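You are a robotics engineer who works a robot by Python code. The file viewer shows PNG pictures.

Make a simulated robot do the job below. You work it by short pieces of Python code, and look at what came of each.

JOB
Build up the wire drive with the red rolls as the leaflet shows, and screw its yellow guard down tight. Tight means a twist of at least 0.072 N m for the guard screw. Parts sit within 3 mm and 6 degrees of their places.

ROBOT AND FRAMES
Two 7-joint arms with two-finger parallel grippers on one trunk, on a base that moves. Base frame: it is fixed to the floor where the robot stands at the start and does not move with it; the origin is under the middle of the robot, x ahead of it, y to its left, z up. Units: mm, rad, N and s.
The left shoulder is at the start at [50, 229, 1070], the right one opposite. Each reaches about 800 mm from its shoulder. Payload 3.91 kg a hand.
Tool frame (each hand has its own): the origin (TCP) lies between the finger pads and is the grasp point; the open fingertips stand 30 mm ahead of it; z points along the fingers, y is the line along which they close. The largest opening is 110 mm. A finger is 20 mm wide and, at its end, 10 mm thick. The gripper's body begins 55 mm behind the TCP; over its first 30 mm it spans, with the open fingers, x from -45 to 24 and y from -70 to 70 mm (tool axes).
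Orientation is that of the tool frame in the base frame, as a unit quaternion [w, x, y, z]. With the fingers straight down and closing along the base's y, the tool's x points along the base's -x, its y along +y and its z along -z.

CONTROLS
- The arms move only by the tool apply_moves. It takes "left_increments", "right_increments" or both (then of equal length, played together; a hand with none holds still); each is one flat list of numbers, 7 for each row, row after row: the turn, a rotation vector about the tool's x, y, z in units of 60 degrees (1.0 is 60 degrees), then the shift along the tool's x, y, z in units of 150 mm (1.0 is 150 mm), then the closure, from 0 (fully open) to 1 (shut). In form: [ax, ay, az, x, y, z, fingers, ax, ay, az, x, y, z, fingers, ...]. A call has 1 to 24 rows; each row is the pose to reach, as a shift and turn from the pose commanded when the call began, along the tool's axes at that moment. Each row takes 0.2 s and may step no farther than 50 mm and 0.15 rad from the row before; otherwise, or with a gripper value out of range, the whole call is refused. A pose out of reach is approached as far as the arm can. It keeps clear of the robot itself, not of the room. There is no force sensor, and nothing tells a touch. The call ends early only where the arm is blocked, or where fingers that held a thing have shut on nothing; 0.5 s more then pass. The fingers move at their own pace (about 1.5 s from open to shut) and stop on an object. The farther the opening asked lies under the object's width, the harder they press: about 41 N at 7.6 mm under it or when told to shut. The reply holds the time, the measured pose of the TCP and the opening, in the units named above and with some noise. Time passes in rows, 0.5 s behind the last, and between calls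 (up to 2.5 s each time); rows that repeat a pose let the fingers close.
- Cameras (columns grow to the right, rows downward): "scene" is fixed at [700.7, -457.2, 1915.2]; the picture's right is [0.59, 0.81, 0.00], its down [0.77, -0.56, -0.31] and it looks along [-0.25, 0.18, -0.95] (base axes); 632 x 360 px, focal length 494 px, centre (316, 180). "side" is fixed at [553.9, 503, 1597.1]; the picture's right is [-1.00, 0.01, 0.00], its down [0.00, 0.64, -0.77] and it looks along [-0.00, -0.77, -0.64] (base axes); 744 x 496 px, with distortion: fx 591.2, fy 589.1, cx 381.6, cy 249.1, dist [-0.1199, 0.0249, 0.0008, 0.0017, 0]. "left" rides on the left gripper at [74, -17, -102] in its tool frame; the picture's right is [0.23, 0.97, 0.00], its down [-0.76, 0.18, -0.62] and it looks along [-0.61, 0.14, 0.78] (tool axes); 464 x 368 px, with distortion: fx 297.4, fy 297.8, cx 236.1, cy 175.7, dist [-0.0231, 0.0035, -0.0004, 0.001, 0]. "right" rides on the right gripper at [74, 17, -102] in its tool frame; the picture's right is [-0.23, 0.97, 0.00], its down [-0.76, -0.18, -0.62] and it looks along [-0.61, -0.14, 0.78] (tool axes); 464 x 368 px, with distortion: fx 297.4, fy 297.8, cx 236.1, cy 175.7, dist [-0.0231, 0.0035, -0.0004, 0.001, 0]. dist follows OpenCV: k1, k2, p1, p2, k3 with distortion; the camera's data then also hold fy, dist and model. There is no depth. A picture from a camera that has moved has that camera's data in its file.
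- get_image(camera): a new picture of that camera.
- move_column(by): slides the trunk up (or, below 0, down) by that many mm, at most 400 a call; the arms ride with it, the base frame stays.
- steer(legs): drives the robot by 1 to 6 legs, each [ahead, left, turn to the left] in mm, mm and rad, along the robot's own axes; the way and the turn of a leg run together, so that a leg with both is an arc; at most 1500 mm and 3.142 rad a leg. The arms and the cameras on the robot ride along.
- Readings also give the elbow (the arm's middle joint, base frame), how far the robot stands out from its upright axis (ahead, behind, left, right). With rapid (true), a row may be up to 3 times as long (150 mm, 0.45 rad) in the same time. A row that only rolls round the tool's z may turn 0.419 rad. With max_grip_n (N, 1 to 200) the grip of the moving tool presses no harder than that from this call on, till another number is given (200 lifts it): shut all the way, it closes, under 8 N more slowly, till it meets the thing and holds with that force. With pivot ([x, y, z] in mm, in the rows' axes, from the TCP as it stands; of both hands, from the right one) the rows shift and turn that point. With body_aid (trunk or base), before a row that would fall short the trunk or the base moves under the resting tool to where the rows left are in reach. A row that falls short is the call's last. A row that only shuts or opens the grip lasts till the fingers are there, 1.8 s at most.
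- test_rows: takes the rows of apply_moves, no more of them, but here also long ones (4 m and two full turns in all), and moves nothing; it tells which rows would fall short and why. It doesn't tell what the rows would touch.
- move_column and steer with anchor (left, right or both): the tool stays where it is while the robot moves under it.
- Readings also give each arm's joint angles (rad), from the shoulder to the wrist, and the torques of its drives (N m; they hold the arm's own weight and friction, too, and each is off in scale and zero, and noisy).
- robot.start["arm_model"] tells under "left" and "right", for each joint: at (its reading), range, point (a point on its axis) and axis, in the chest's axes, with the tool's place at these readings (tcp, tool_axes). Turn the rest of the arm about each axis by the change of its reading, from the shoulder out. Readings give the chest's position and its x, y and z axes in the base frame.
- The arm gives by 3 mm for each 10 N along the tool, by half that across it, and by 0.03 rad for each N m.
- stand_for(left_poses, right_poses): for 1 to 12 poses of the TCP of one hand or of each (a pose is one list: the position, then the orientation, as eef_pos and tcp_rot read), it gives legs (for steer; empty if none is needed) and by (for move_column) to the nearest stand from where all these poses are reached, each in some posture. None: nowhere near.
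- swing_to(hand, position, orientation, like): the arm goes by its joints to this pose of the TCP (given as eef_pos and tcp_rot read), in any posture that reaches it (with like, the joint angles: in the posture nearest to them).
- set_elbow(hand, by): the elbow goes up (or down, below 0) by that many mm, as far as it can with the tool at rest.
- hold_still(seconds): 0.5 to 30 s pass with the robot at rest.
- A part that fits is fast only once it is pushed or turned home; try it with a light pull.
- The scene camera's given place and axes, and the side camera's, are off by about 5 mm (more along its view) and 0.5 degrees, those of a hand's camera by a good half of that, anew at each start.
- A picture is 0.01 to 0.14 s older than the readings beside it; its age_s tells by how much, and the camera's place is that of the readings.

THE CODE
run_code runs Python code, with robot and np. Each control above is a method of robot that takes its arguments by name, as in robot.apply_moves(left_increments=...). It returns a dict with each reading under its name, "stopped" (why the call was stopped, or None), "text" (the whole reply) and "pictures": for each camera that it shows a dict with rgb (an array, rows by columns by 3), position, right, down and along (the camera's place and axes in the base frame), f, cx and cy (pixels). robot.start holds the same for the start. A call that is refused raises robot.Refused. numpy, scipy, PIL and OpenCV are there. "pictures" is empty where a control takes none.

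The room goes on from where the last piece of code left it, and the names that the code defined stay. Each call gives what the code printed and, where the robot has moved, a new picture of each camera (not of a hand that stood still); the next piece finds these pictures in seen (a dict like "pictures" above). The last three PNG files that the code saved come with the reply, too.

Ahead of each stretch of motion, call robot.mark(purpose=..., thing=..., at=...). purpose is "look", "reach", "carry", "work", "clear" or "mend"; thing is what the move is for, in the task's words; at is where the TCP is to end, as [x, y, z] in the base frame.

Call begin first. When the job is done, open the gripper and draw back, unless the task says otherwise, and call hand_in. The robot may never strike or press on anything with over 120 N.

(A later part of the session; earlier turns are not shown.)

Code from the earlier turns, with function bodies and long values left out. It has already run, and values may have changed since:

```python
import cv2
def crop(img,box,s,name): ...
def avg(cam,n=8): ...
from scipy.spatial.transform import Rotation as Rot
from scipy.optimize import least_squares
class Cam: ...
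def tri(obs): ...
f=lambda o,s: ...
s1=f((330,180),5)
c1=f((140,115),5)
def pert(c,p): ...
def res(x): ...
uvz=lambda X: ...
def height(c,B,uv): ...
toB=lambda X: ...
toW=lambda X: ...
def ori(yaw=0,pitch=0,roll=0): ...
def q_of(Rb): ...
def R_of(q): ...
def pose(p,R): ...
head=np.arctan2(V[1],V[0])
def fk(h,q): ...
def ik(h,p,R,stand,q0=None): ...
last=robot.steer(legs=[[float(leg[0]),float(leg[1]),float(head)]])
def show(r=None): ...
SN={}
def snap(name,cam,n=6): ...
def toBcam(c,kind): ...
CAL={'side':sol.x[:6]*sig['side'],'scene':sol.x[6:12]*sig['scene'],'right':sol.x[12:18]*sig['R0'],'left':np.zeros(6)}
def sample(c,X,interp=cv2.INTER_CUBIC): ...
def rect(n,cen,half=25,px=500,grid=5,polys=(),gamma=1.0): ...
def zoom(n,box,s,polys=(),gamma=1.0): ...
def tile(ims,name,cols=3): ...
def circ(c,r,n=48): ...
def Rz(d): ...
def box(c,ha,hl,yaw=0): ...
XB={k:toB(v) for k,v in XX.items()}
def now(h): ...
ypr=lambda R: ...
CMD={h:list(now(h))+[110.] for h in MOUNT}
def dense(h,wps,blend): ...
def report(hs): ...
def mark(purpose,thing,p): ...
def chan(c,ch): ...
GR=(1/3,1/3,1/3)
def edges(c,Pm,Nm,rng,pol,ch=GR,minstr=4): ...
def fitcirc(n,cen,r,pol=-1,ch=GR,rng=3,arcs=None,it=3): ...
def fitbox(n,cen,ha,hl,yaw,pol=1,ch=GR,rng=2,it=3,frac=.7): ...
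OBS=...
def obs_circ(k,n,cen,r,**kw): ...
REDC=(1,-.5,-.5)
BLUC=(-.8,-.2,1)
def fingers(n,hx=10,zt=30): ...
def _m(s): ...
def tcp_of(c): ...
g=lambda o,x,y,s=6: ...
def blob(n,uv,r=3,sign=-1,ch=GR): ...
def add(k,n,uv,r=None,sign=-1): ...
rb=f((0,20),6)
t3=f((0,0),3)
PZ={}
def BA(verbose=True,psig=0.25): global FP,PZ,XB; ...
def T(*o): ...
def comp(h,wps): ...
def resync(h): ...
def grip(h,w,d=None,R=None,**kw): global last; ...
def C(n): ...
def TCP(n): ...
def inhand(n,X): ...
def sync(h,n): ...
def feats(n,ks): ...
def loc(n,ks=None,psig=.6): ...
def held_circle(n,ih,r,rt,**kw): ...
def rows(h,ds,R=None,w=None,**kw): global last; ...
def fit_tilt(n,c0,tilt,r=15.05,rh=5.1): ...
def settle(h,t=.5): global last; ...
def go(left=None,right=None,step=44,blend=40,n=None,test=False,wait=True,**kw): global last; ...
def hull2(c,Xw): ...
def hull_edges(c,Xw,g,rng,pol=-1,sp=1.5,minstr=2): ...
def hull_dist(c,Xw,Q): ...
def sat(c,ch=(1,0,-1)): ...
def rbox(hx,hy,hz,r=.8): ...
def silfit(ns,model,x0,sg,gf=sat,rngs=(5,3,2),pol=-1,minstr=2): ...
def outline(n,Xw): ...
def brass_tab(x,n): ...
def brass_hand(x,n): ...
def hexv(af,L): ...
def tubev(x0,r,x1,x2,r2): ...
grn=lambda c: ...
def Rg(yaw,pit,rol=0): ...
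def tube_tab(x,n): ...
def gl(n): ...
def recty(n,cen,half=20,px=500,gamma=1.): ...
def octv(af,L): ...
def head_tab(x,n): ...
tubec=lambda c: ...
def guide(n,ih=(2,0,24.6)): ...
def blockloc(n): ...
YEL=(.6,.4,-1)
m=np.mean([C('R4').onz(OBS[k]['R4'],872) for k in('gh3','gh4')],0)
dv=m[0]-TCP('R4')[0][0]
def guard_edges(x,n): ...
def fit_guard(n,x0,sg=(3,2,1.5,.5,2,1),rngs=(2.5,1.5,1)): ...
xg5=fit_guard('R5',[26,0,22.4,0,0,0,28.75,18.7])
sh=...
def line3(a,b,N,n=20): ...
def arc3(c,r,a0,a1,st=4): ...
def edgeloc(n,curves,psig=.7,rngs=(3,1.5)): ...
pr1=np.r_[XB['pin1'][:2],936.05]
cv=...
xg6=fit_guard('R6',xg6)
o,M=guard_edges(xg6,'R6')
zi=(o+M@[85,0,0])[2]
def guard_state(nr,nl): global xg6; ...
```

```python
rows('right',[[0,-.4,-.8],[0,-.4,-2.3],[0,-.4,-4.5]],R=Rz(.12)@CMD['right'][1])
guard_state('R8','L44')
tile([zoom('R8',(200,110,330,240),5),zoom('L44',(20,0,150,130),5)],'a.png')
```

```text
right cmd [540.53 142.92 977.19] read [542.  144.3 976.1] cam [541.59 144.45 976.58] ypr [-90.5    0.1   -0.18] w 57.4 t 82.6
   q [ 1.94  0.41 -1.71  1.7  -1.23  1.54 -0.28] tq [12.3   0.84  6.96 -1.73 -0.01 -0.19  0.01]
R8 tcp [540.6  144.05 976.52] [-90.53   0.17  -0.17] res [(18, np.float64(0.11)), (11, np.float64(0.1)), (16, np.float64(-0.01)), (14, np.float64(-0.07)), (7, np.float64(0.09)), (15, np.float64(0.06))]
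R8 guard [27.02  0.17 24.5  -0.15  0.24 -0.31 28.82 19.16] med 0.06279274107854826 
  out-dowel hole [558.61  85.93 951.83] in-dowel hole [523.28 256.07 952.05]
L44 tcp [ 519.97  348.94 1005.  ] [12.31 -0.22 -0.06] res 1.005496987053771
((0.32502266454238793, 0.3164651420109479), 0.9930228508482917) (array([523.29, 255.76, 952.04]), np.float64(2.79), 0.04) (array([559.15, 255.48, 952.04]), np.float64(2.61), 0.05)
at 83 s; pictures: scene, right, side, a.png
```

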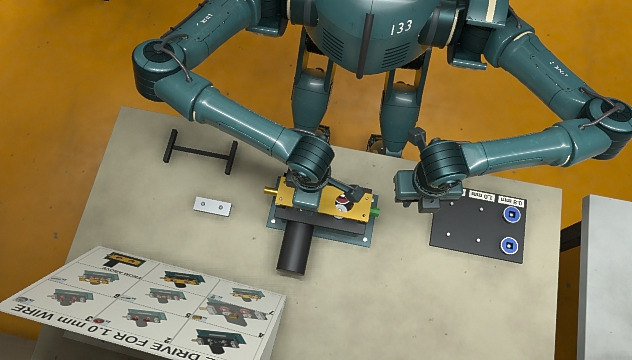

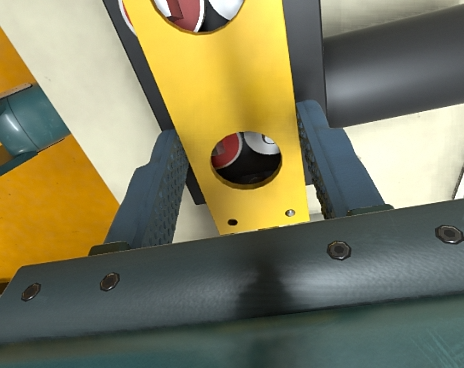

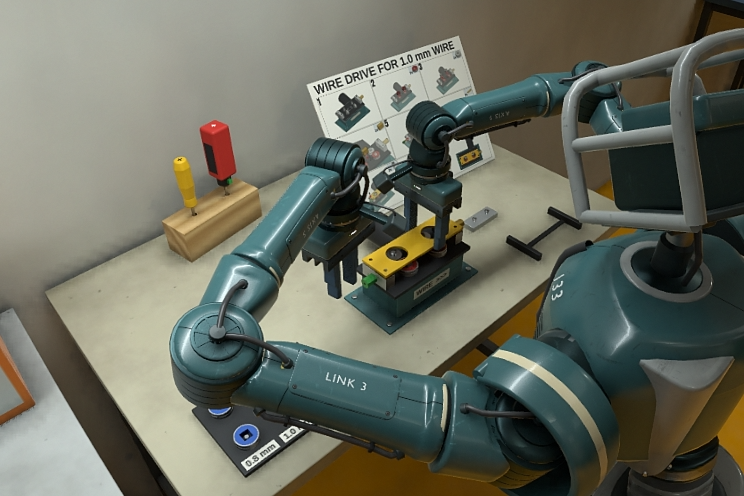

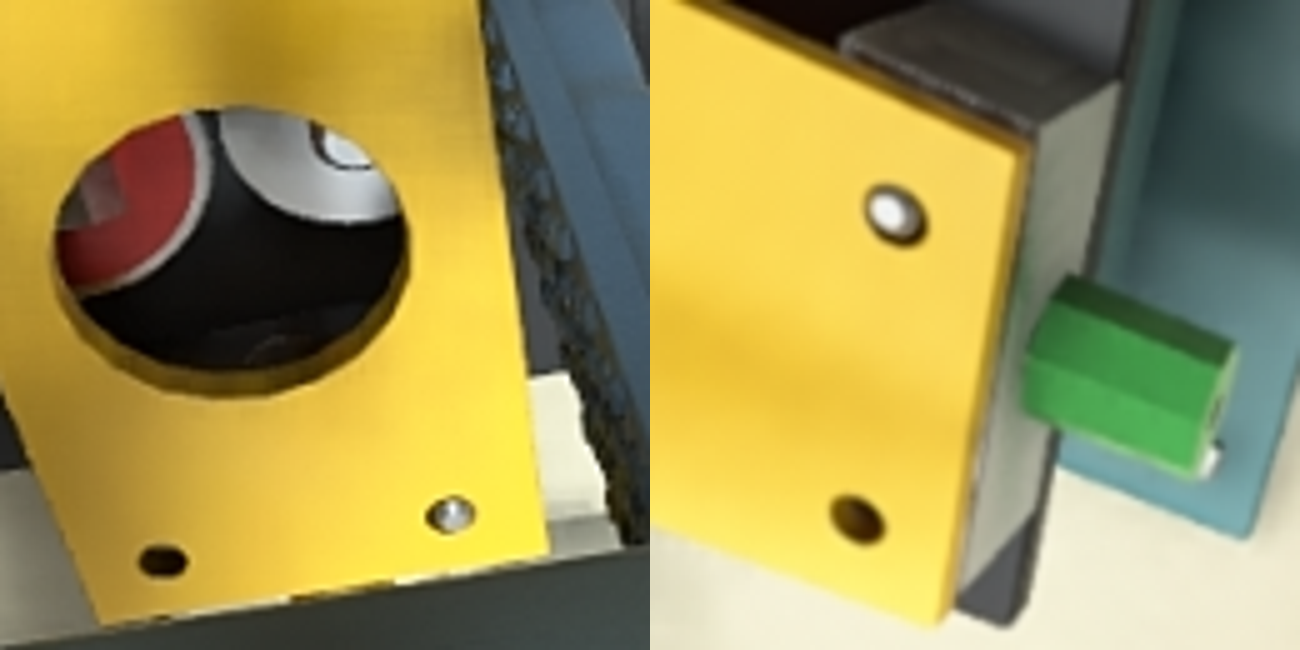

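```python
rows('right',[[0,0,-3],[0,0,-7.5]])
guard_state('R9','L45')
tile([zoom('R9',(200,110,330,240),5),zoom('L45',(20,0,150,130),5)],'a.png')
for psi,vr,ur,cz in ((-60,135,310,1270),(-50,150,290,1270),(-70,130,330,1270),(-60,150,310,1200)):
    st=(vr,ur,psi,cz); print(st)
    for p_,y in (([936,305,1050],12),([936,305,1130],12),([924,389,1030],12),([580,-89,1060],12),([580,-49,1060],12),([559,255,1140],12),([523,86,1140],12),([559,255,1140],-60)):
        print('  ',p_,y,*ik('left',p_,ori(y),st))
```

```text
right cmd [540.53 142.92 969.69] read [541.98 144.86 974.4 ] cam [541.28 144.58 974.16] ypr [-90.51   0.1   -0.11] w 57.4 t 83.2
   q [ 1.93  0.41 -1.72  1.7  -1.24  1.53 -0.28] tq [ 9.06  0.63  3.83 -1.18 -0.16  0.03  0.02]
R9 tcp [540.57 143.93 973.13] [-90.52   0.12  -0.11] res [(18, np.float64(0.05)), (12, np.float64(0.12)), (16, np.float64(-0.04)), (14, np.float64(-0.02)), (5, np.float64(0.15)), (15, np.float64(0.05))]
R9 guard [27.01  0.15 24.57 -0.29  0.14 -0.31 28.83 19.17] med 0.06711948465721562 
  out-dowel hole [558.61  85.82 948.54] in-dowel hole [523.22 255.95 948.47]
L45 tcp [ 519.78  349.09 1005.13] [12.3  -0.21 -0.1 ] res 1.1046557348052524
((0.2523512049660539, 0.3751058162169585), 0.9118503013689654) (array([524.24, 254.17, 948.53]), np.float64(2.39), 0.15) (array([559.23, 255.56, 948.53]), np.float64(2.59), 0.11)
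(135, 310, -60, 1270)
   [936, 305, 1050] 12 [ 1.49  1.28 -1.57  0.74 -1.53  1.5  -2.43] 0.0 [ 664.54  432.55 1260.78]
   [936, 305, 1130] 12 [ 1.8   1.26 -1.73  0.72 -1.57  1.66 -2.43] 0.0 [ 664.17  430.52 1292.76]
   [924, 389, 1030] 12 [ 1.18  1.49 -1.32  0.89 -1.51  1.44 -2.49] 0.0 [ 646.11  497.44 1257.51]
   [580, -89, 1060] 12 [ 1.64  0.52 -1.76  1.24 -1.46  1.45 -1.18] 0.0 [ 615.41  207.52 1285.42]
   [580, -49, 1060] 12 [ 1.65  0.65 -1.76  1.44 -1.49  1.44 -1.1 ] 0.0 [ 636.46  243.99 1287.5 ]
   [559, 255, 1140] 12 [ 0.36  2.02 -0.29  2.45 -1.22  1.32 -1.2 ] 0.0 [ 588.33  546.55 1397.48]
   [523, 86, 1140] 12 [ 1.95  0.99 -1.81  2.08 -1.35  1.54 -0.82] 0.0 [ 660.76  353.3  1335.15]
   [559, 255, 1140] -60 [ 0.42  1.94 -0.31  2.45 -1.25  1.4  -2.43] 0.0 [ 597.04  549.71 1375.42]
(150, 290, -50, 1270)
   [936, 305, 1050] 12 [ 1.53  1.05 -1.62  0.7  -1.51  1.5  -2.42] 0.0 [ 665.93  435.36 1261.49]
   [936, 305, 1130] 12 [ 1.76  1.04 -1.76  0.68 -1.5   1.63 -2.42] 0.0 [ 664.87  433.31 1299.55]
   [924, 389, 1030] 12 [ 1.42  1.28 -1.54  0.88 -1.53  1.45 -2.46] 0.0 [ 648.93  505.43 1254.14]
   [580, -89, 1060] 12 [ 1.64  0.28 -1.76  1.13 -1.44  1.44 -1.22] 0.0 [ 602.66  208.71 1285.9 ]
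   [580, -49, 1060] 12 [ 1.66  0.42 -1.77  1.35 -1.46  1.43 -1.14] 0.0 [ 626.72  245.24 1290.93]
   [559, 255, 1140] 12 [ 1.91  1.41 -1.67  2.41 -1.36  1.69 -1.05] 0.0 [ 631.32  544.24 1290.71]
   [523, 86, 1140] 12 [ 1.95  0.76 -1.81  2.02 -1.32  1.48 -0.85] 0.0 [ 653.81  355.84 1352.93]
   [559, 255, 1140] -60 [ 1.9   1.41 -1.65  2.41 -1.36  1.69 -2.31] 0.0 [ 631.48  544.01 1290.09]
(130, 330, -70, 1270)
   [936, 305, 1050] 12 [ 1.23  1.51 -1.32  0.8  -1.52  1.49 -2.43] 0.0 [ 664.59  432.4  1262.27]
   [936, 305, 1130] 12 [ 1.75  1.5  -1.55  0.79 -1.71  1.72 -2.44] 0.0 [ 665.38  428.96 1277.68]
   [924, 389, 1030] 12 [ 0.84  1.72 -1.27  0.92 -1.23  1.3  -2.54] 0.0 [ 647.52  482.32 1292.36]
   [580, -89, 1060] 12 [ 1.64  0.76 -1.75  1.35 -1.49  1.46 -1.12] 0.0 [ 630.75  205.59 1282.83]
   [580, -49, 1060] 12 [ 1.65  0.89 -1.74  1.54 -1.52  1.46 -1.06] 0.0 [ 648.81  241.96 1282.35]
   [559, 255, 1140] 12 [ 0.86  2.11 -0.77  2.5  -1.24  1.39 -1.21] 0.1 [ 583.76  550.91 1377.29]
   [523, 86, 1140] 12 [ 1.95  1.22 -1.79  2.15 -1.39  1.62 -0.79] 0.0 [ 669.73  347.94 1312.38]
   [559, 255, 1140] -60 [ 0.95  2.07 -0.83  2.5  -1.26  1.45 -2.45] 0.1 [ 590.28  552.53 1359.24]
(150, 310, -60, 1200)
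   [936, 305, 1050] 12 [ 1.77  1.34 -1.7   0.88 -1.58  1.65 -2.35] 0.0 [ 675.23  452.63 1215.66]
   [936, 305, 1130] 12 [ 2.08  1.26 -1.87  0.77 -1.6   1.81 -2.4 ] 0.0 [ 674.81  436.58 1250.32]
   [924, 389, 1030] 12 [ 1.19  1.56 -1.11  1.03 -1.61  1.64 -2.42] 0.0 [ 652.67  517.07 1200.77]
   [580, -89, 1060] 12 [ 1.81  0.49 -1.82  1.26 -1.33  1.51 -1.15] 0.0 [ 623.51  208.27 1263.21]
   [580, -49, 1060] 12 [ 1.84  0.63 -1.82  1.47 -1.34  1.5  -1.08] 0.0 [ 644.39  244.35 1265.48]
   [559, 255, 1140] 12 [ 1.94  1.55 -1.36  2.4  -1.12  1.94 -0.95] 0.0 [ 652.97  515.77 1213.33]
   [523, 86, 1140] 12 [ 2.17  0.92 -1.84  2.03 -1.16  1.61 -0.82] 0.0 [ 662.15  351.91 1310.5 ]
   [559, 255, 1140] -60 [ 1.93  1.55 -1.36  2.4  -1.12  1.94 -2.21] 0.0 [ 653.03  515.65 1213.34]
at 83 s; pictures: scene, side, a.png
```

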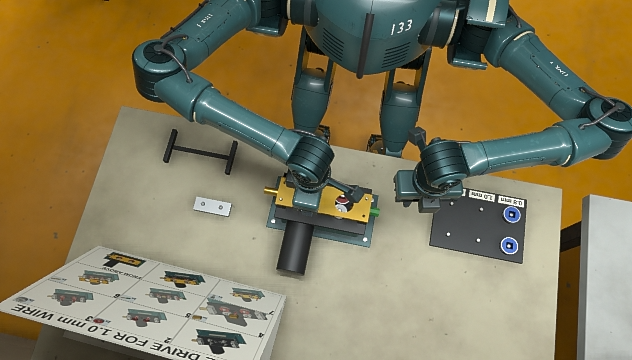

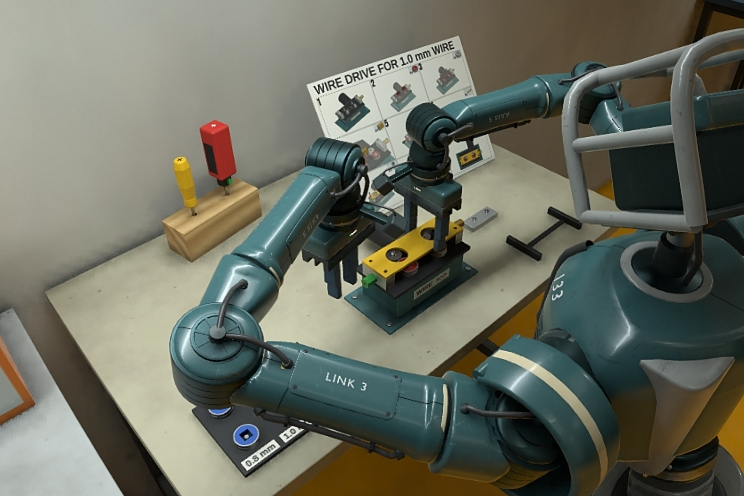

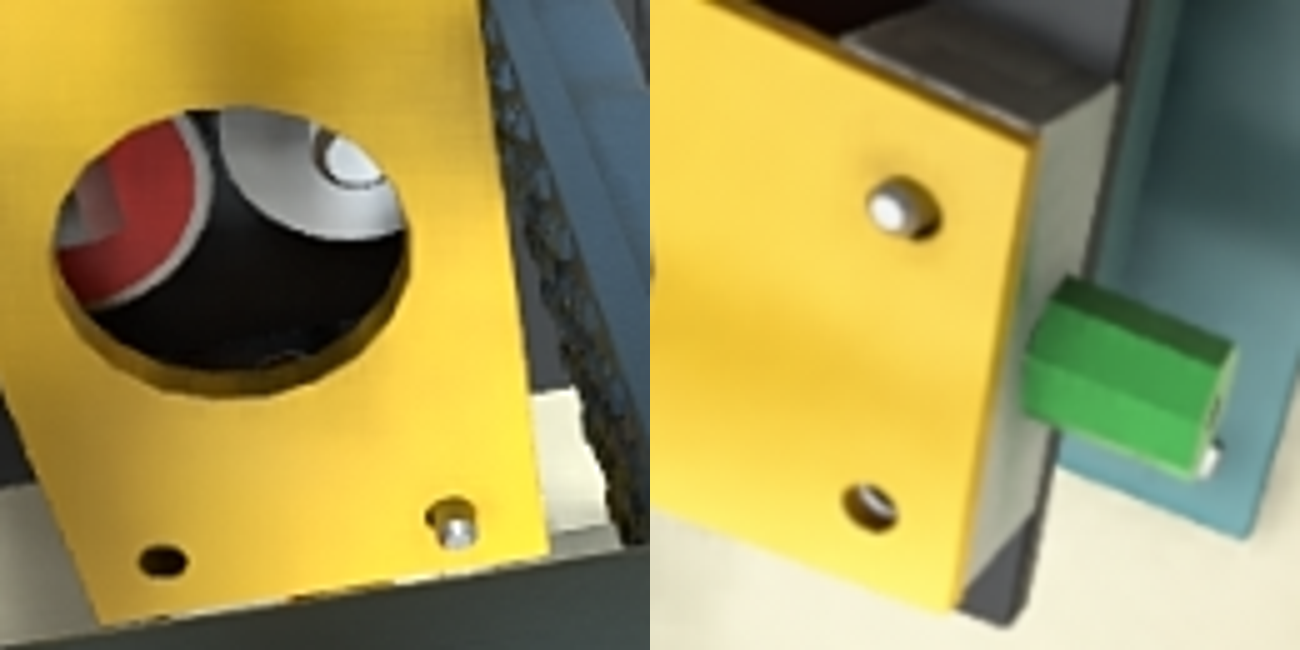

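```python
mark('clear','yellow guard',[555,-45,980])
grip('right',70,d=[0,-.5,3.2],R=Rz(.2)@CMD['right'][1])
p=CMD['right'][0]
go(right=[(p+[0,0,35],None,70),([550,20,1005],None,70),([555,-45,980],None,70)],blend=16)
snap('R10','right'); snap('L46','left'); snap('side5','side',10); snap('scene5','scene',10)
uv=C('R10').proj((XB['scr1']+XB['scr2'])/2).astype(int); print(uv)
tile([zoom('R10',(uv[0]-40,uv[1]-55,uv[0]+40,uv[1]+55),8),zoom('L46',(20,0,150,130),5)],'a.png')
```

```text
right cmd [540.53 142.42 972.89] read [541.6  143.57 972.8 ] cam [540.66 143.89 971.8 ] ypr [-90.05   0.11  -0.2 ] w 69.6 t 83.9
   q [ 1.93  0.41 -1.72  1.71 -1.24  1.53 -0.29] tq [12.52  0.96  6.63 -1.58 -0.02 -0.09 -0.05]
right cmd [555. -45. 980.] read [555.15 -43.58 980.3 ] cam [554.77 -44.4  980.31] ypr [-90.     0.15  -0.06] w 69.6 t 86.3
   q [ 1.95  0.91 -1.74  1.82 -1.31  1.65 -0.66] tq [11.14 -2.44  6.67 -1.74  0.04 -0.1  -0.02]
[278  98]
at 86 s; pictures: scene, right, side, a.png
```

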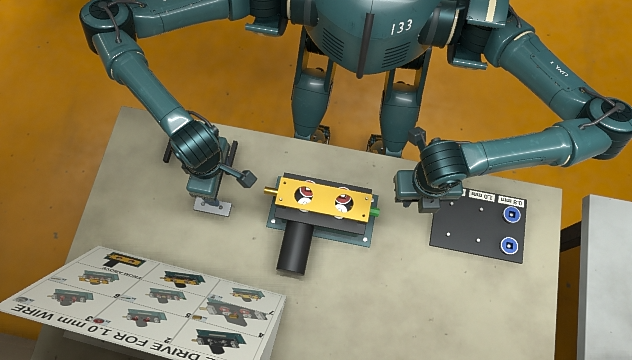

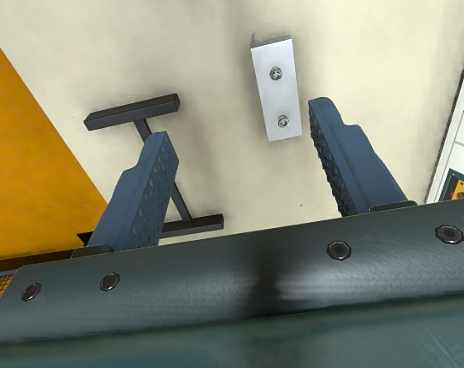

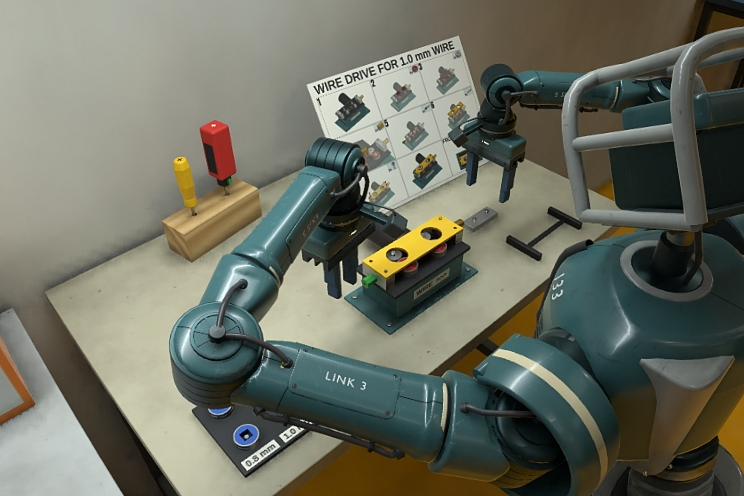

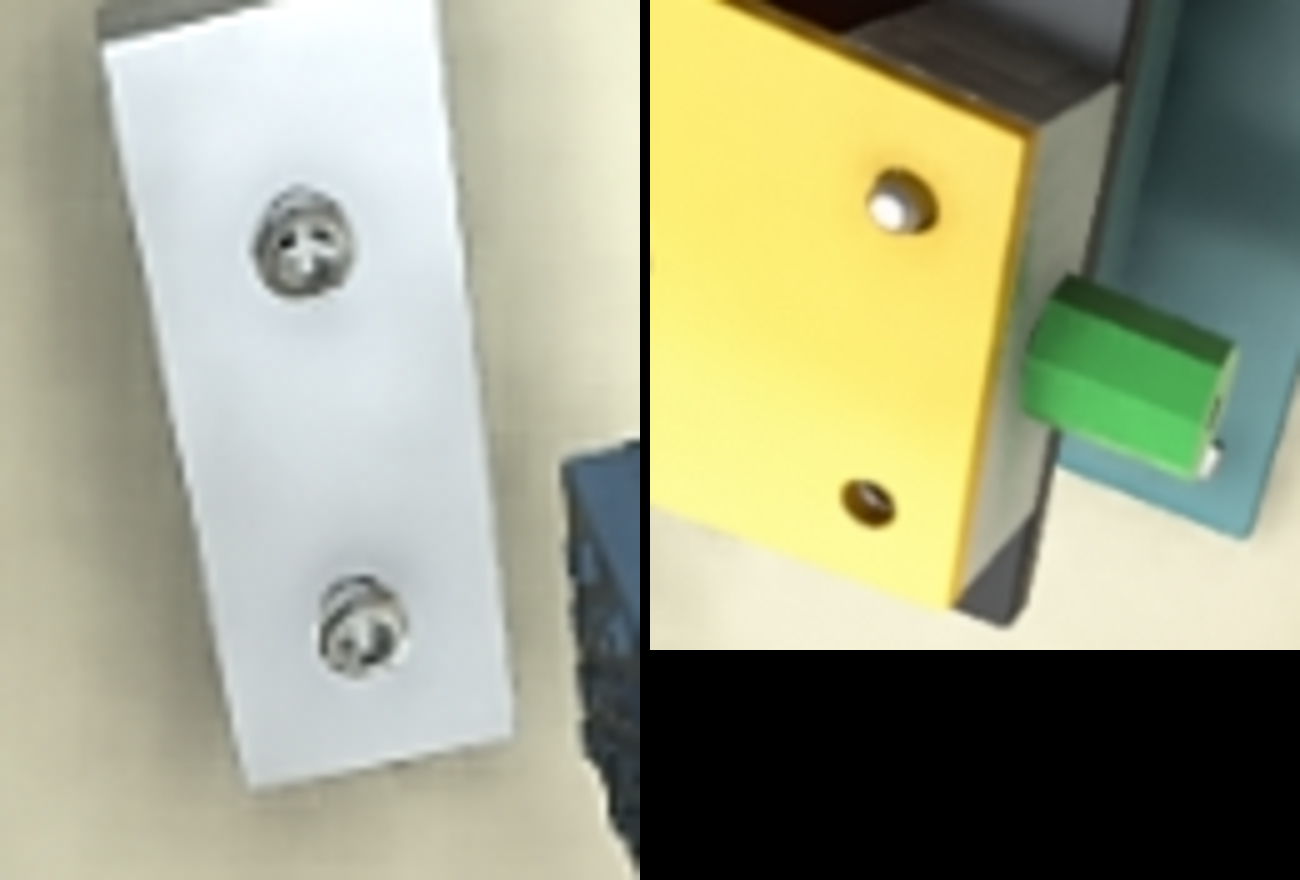

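```python
zr=f((238,43),8)
add('scr1','R10',zr(305,250)); add('scr2','R10',zr(364,636)); add('k5','R10',C('R10').proj(XB['k5']),4)
add('hFL','R10',zr(103,47)); add('hFR','R10',zr(250,789)); add('hBR','R10',zr(513,735))
add('hFL','R1',rb(1102,694)); add('hBL','R1',rb(1139,792)); add('hBL','R10',[292.0,38.6])
add('hFL','scene0',c1(457,441)); add('hBL','scene0',c1(444,506)); add('hBR','scene0',c1(266,471)); add('hFR','scene0',c1(283,409))
add('hFL','side0',s1(712,243)); add('hBL','side0',s1(668,213)); add('hBR','side0',s1(790,131)); add('hFR','side0',s1(838,162))
for k in OBS:
    for n in('R3','L34'): OBS[k].pop(n,None)
BA(verbose=False,psig=.6)
for k in ('scr1','scr2','hFL','hBL','hBR','hFR','inhole','outhole','dow1','dow2','k1'): print(k,XB[k])
hc=np.mean([XB[k] for k in('hFL','hBL','hBR','hFR')],0); print(hc)
tile([rect(n,[580.3,-69,867.5],half=42,px=500,grid=10) for n in('R10','R1','side0')],'a.png')
zoom('side5',(160,110,270,265),8,gamma=.8).save('b.png')
```

```text
side [ 2.7  -0.   -0.54 -1.39 -2.4   0.66]
scene [ 1.6  -0.56  2.02 -7.62  3.68 -3.99]
left [-2.22 -0.26  0.1   1.56 -2.64 -0.78]
right [-1.05 -1.51 -0.48 -1.53 -1.9  -1.54]
fingers [ 9.64 29.9   0.91  0.15] 0.7131667798911963
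scr1 [580.69 -49.5  867.54]
scr2 [580.7  -89.79 867.25]
hFL [566.29 -29.88 861.39]
hBL [595.42 -29.87 860.64]
hBR [ 594.98 -108.9   861.67]
hFR [ 566.62 -109.04  861.67]
inhole [558.95 255.26 943.65]
outhole [522.85  85.53 943.99]
dow1 [523.03 255.41 952.95]
dow2 [559.85  85.14 951.47]
k1 [420.52  60.79 850.22]
[580.83 -69.42 861.34]
at 86 s; pictures: a.png, b.png
```

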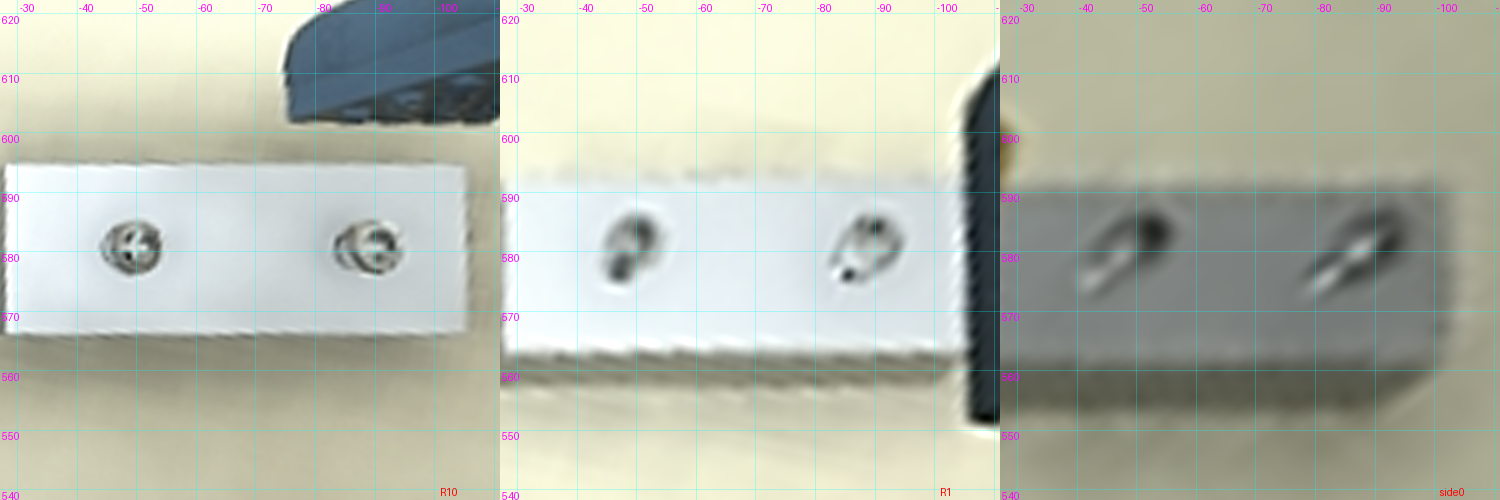

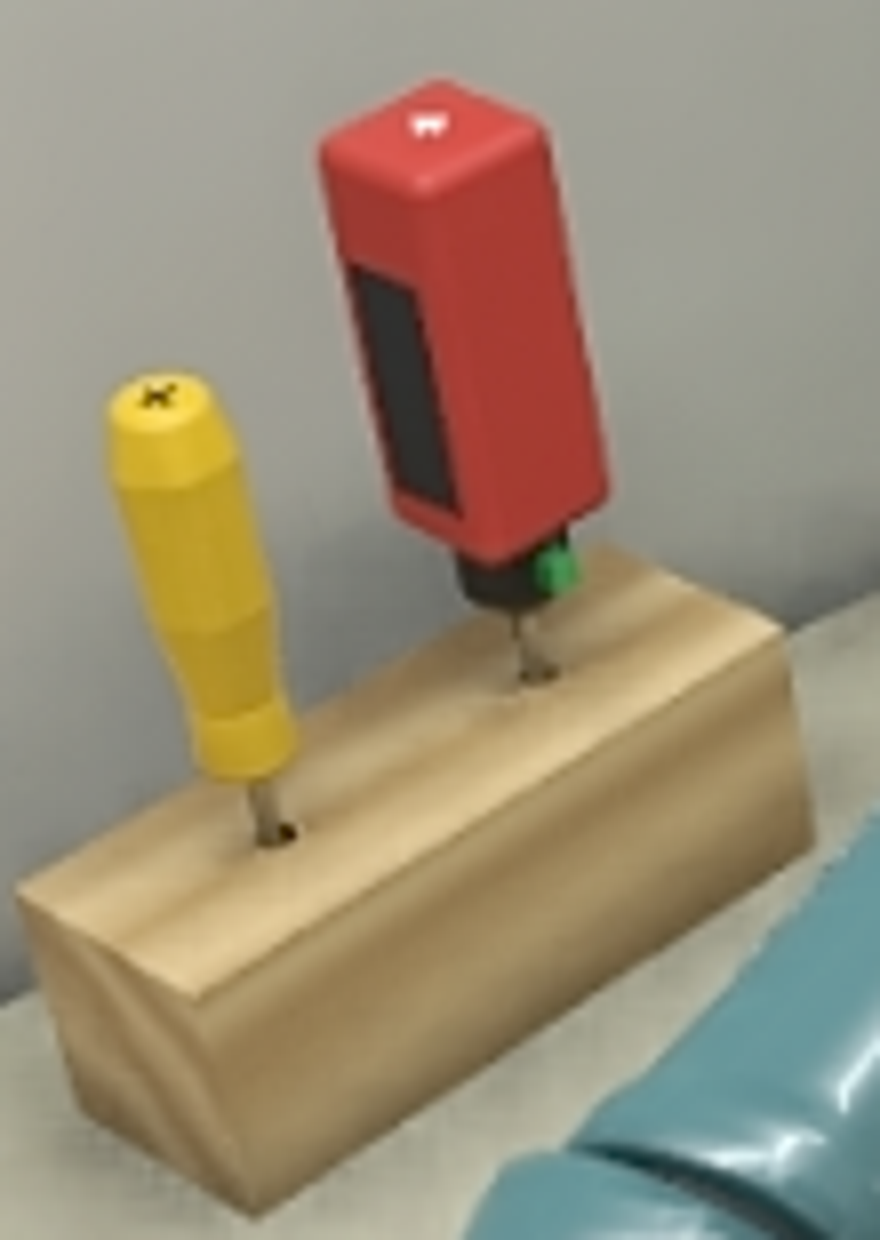

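```python
sc=C('scene5'); sd=C('side0')
for uv in ((421,100),(420,80),(404,150),(292,110),(300,72)):
    print(uv,[ (sc.onz(np.array(uv,float),z_)-[109,192,0]).round(0) for z_ in(450,550,650)])
for uv in ((665,455),(690,470),(600,470),(735,480),(670,352)):
    print('side0',uv,[toW(sd.onz(np.array(uv,float),z_)).round(0) for z_ in(500,600,700,800)])
sc0=C('scene0')
for uv in ((373,92),(383,92),(362,112),(330,125)):
    print('scene0',uv,[toW(sc0.onz(np.array(uv,float),z_)).round(0) for z_ in(30,400,450,500)])
zoom('scene5',(250,0,500,180),4,gamma=.7).save('a.png'); zoom('side5',(450,200,744,496),3.5,gamma=.6).save('b.png'); zoom('side0',(540,300,744,496),4,gamma=.6).save('c.png')
for l_ in (-600,-300):
    print(robot.stand_for(left_poses=[pose([934,305,1050],ori(60)),pose([934,305,1120],ori(60))])['text']); break
```

```text
(421, 100) [array([-103.,  209.,  450.]), array([-48., 196., 550.]), array([  7., 182., 650.])]
(420, 80) [array([-176.,  196.,  450.]), array([-116.,  183.,  550.]), array([-56., 171., 650.])]
(404, 150) [array([ 83., 179., 450.]), array([125., 168., 550.]), array([167., 157., 650.])]
(292, 110) [array([  17., -199.,  450.]), array([  64., -184.,  550.]), array([ 110., -170.,  650.])]
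(300, 72) [array([-125., -202.,  450.]), array([ -69., -187.,  550.]), array([ -12., -173.,  650.])]
side0 (665, 455) [array([ -42., -126.,  500.]), array([ 12., -68., 600.]), array([ 66., -11., 700.]), array([121.,  46., 800.])]
side0 (690, 470) [array([-83., -89., 500.]), array([-25., -35., 600.]), array([ 33.,  19., 700.]), array([ 90.,  73., 800.])]
side0 (600, 470) [array([107., -97., 500.]), array([147., -42., 600.]), array([188.,  12., 700.]), array([228.,  67., 800.])]
side0 (735, 480) [array([-170.,  -61.,  500.]), array([-105.,  -10.,  600.]), array([-39.,  42., 700.]), array([ 27.,  93., 800.])]
side0 (670, 352) [array([-155., -405.,  500.]), array([ -90., -322.,  600.]), array([ -26., -239.,  700.]), array([  38., -156.,  800.])]
scene0 (373, 92) [array([ 34., 334.,  30.]), array([165., 179., 400.]), array([183., 158., 450.]), array([201., 137., 500.])]
scene0 (383, 92) [array([ 59., 369.,  30.]), array([185., 207., 400.]), array([202., 185., 450.]), array([219., 163., 500.])]
scene0 (362, 112) [array([ 81., 239.,  30.]), array([203., 103., 400.]), array([220.,  84., 450.]), array([236.,  66., 500.])]
scene0 (330, 125) [array([51., 95., 30.]), array([179., -13., 400.]), array([196., -28., 450.]), array([213., -42., 500.])]
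legs: [[75.0, 150.0, 0.0], [0.0, 0.0, -1.571]]
by: 200.0
at 86 s; pictures: scene, side, a.png, b.png, c.png
```

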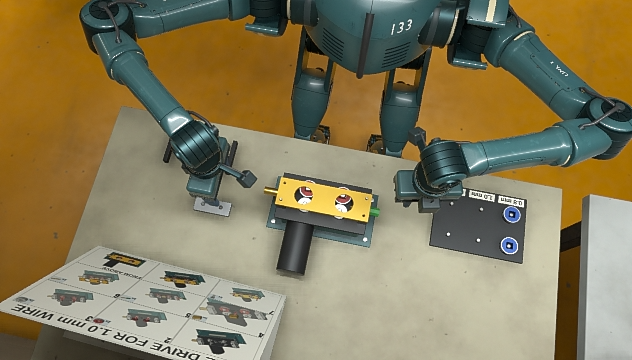

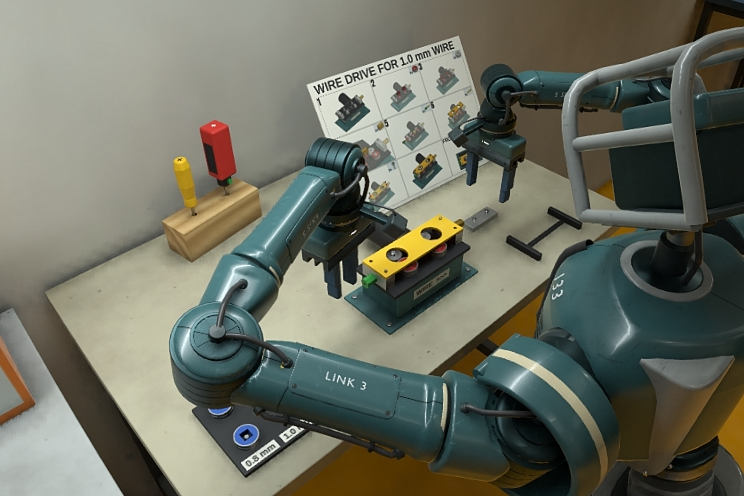

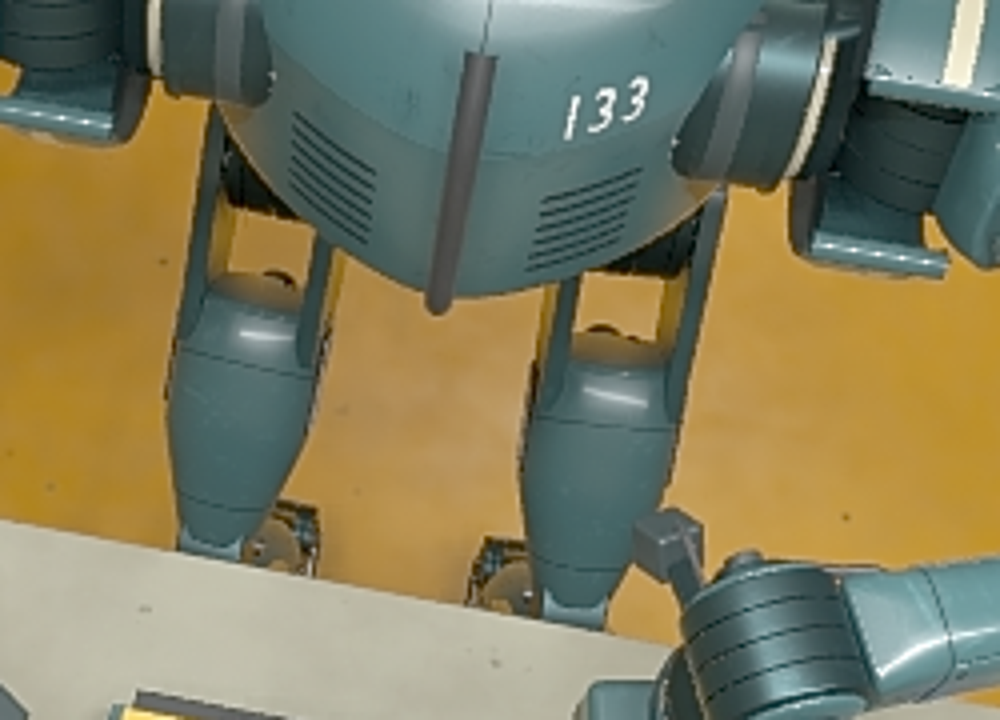

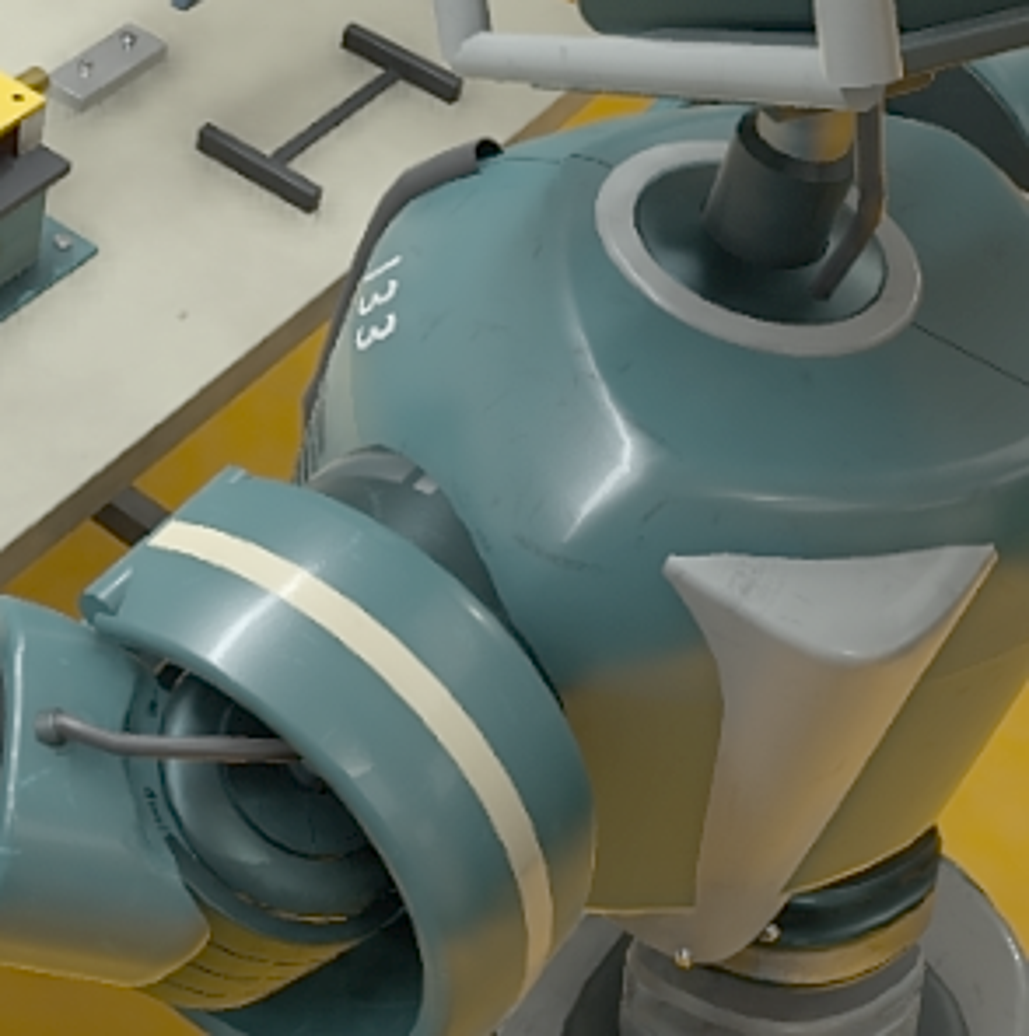

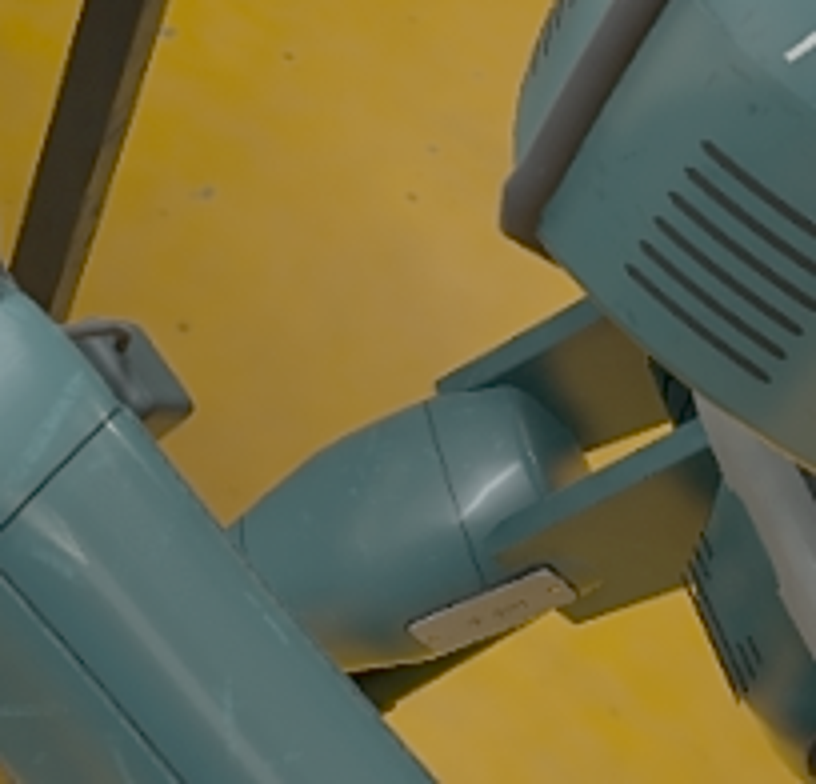

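```python
mark('reach','screwdriver',[515,85,1195])
last=robot.move_column(by=190); show()
cp=toB(last['chest position']); h0=np.degrees(np.arctan2(last['chest axes'][0][1],last['chest axes'][0][0])-head); print(cp,h0)
dth=np.radians(-56-h0); d=(Rz(h0).T@np.r_[np.array([152,330])-cp[:2],0])[:2]
leg=(Rz(np.degrees(dth/2)).T@np.r_[d,0])[:2]/(np.sin(dth/2)/(dth/2))
last=robot.steer(legs=[[float(leg[0]),float(leg[1]),float(dth)]]); print(last['stopped'])
last=robot.hold_still(seconds=.7); show(); print(last['robot x, y, heading'],last['trunk travel left (down, up)'])
resync('left'); resync('right')
```

```text
left [ 519.31  349.09 1195.  ] yaw,pitch,roll [12.31 -0.18 -0.18] w 27.5 q [ 1.92  0.72 -1.59  1.88 -1.26  1.69 -1.76] tq [12.9  -1.61  7.63 -2.34  0.17 -0.03 -0.09]
right [ 555.28  -43.15 1169.5 ] yaw,pitch,roll [-90.07   0.21  -0.08] w 69.6 q [ 1.96  0.91 -1.75  1.82 -1.31  1.64 -0.66] tq [11.17 -2.46  7.18 -1.77  0.1   0.01 -0.06]
chest [ 109.8   192.55 1261.1 ] stopped None t 89.2
[ 109.8   192.55 1261.1 ] 0.7329277565997764
None
left [ 509.18   72.82 1196.1 ] yaw,pitch,roll [-44.19   0.    -0.16] w 27.5 q [ 1.92  0.72 -1.59  1.88 -1.26  1.69 -1.76] tq [12.21 -1.16  7.   -2.11  0.08 -0.11 -0.06]
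right [ 200.11 -171.01 1169.3 ] yaw,pitch,roll [-146.67    0.13   -0.1 ] w 69.6 q [ 1.96  0.91 -1.75  1.82 -1.31  1.64 -0.66] tq [10.43 -2.09  6.59 -1.53  0.04 -0.07 -0.04]
chest [ 150.26  331.03 1261.7 ] stopped None t 93.0
[345.8, 114.7, -1.799] [-481.0, 22.0]
at 93 s; pictures: scene, right, left, side
```

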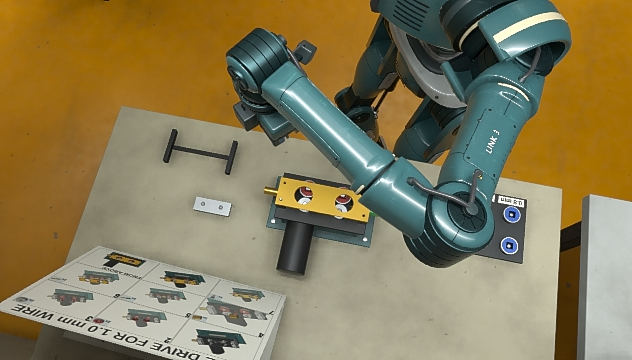

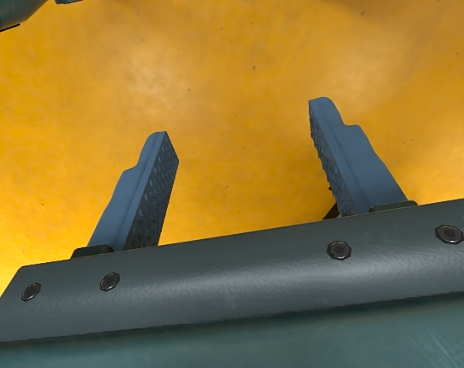

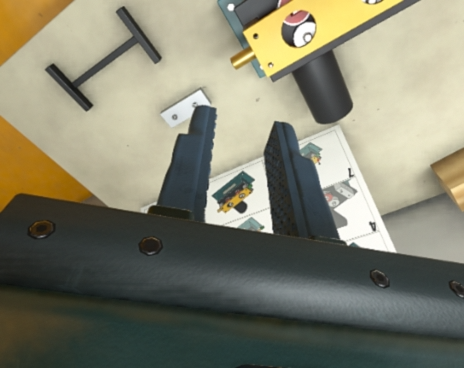

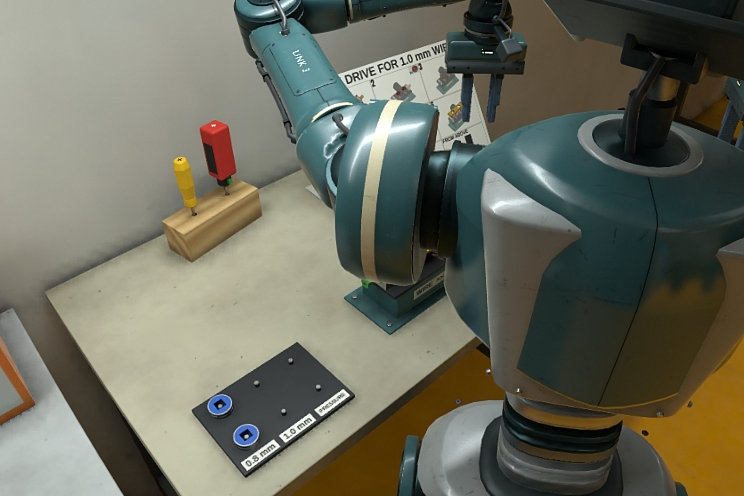

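```python
snap('L47','left')
tg=[830,283,1135]
mark('reach','screwdriver',tg)
w=[(tg,ori(12),62)]
go(w,test=True); go(w)
snap('L48','left',10); snap('side6','side',10)
zoom('L48',(0,0,464,270),3,gamma=.8).save('a.png'); zoom('side6',(0,200,220,496),4,gamma=.5).save('b.png')
```

```text
11 every row is in reach
left cmd [ 830.  283. 1135.] read [ 830.19  284.69 1134.3 ] cam [ 830.16  284.07 1133.74] ypr [12.05  0.3   0.17] w 61.9 t 96.0
   q [ 1.8   1.4  -1.64  1.45 -1.55  1.73 -1.9 ] tq [ 9.04 -2.48  7.74 -0.38  0.06 -0.11 -0.05]
at 96 s; pictures: scene, left, side, a.png, b.png
```

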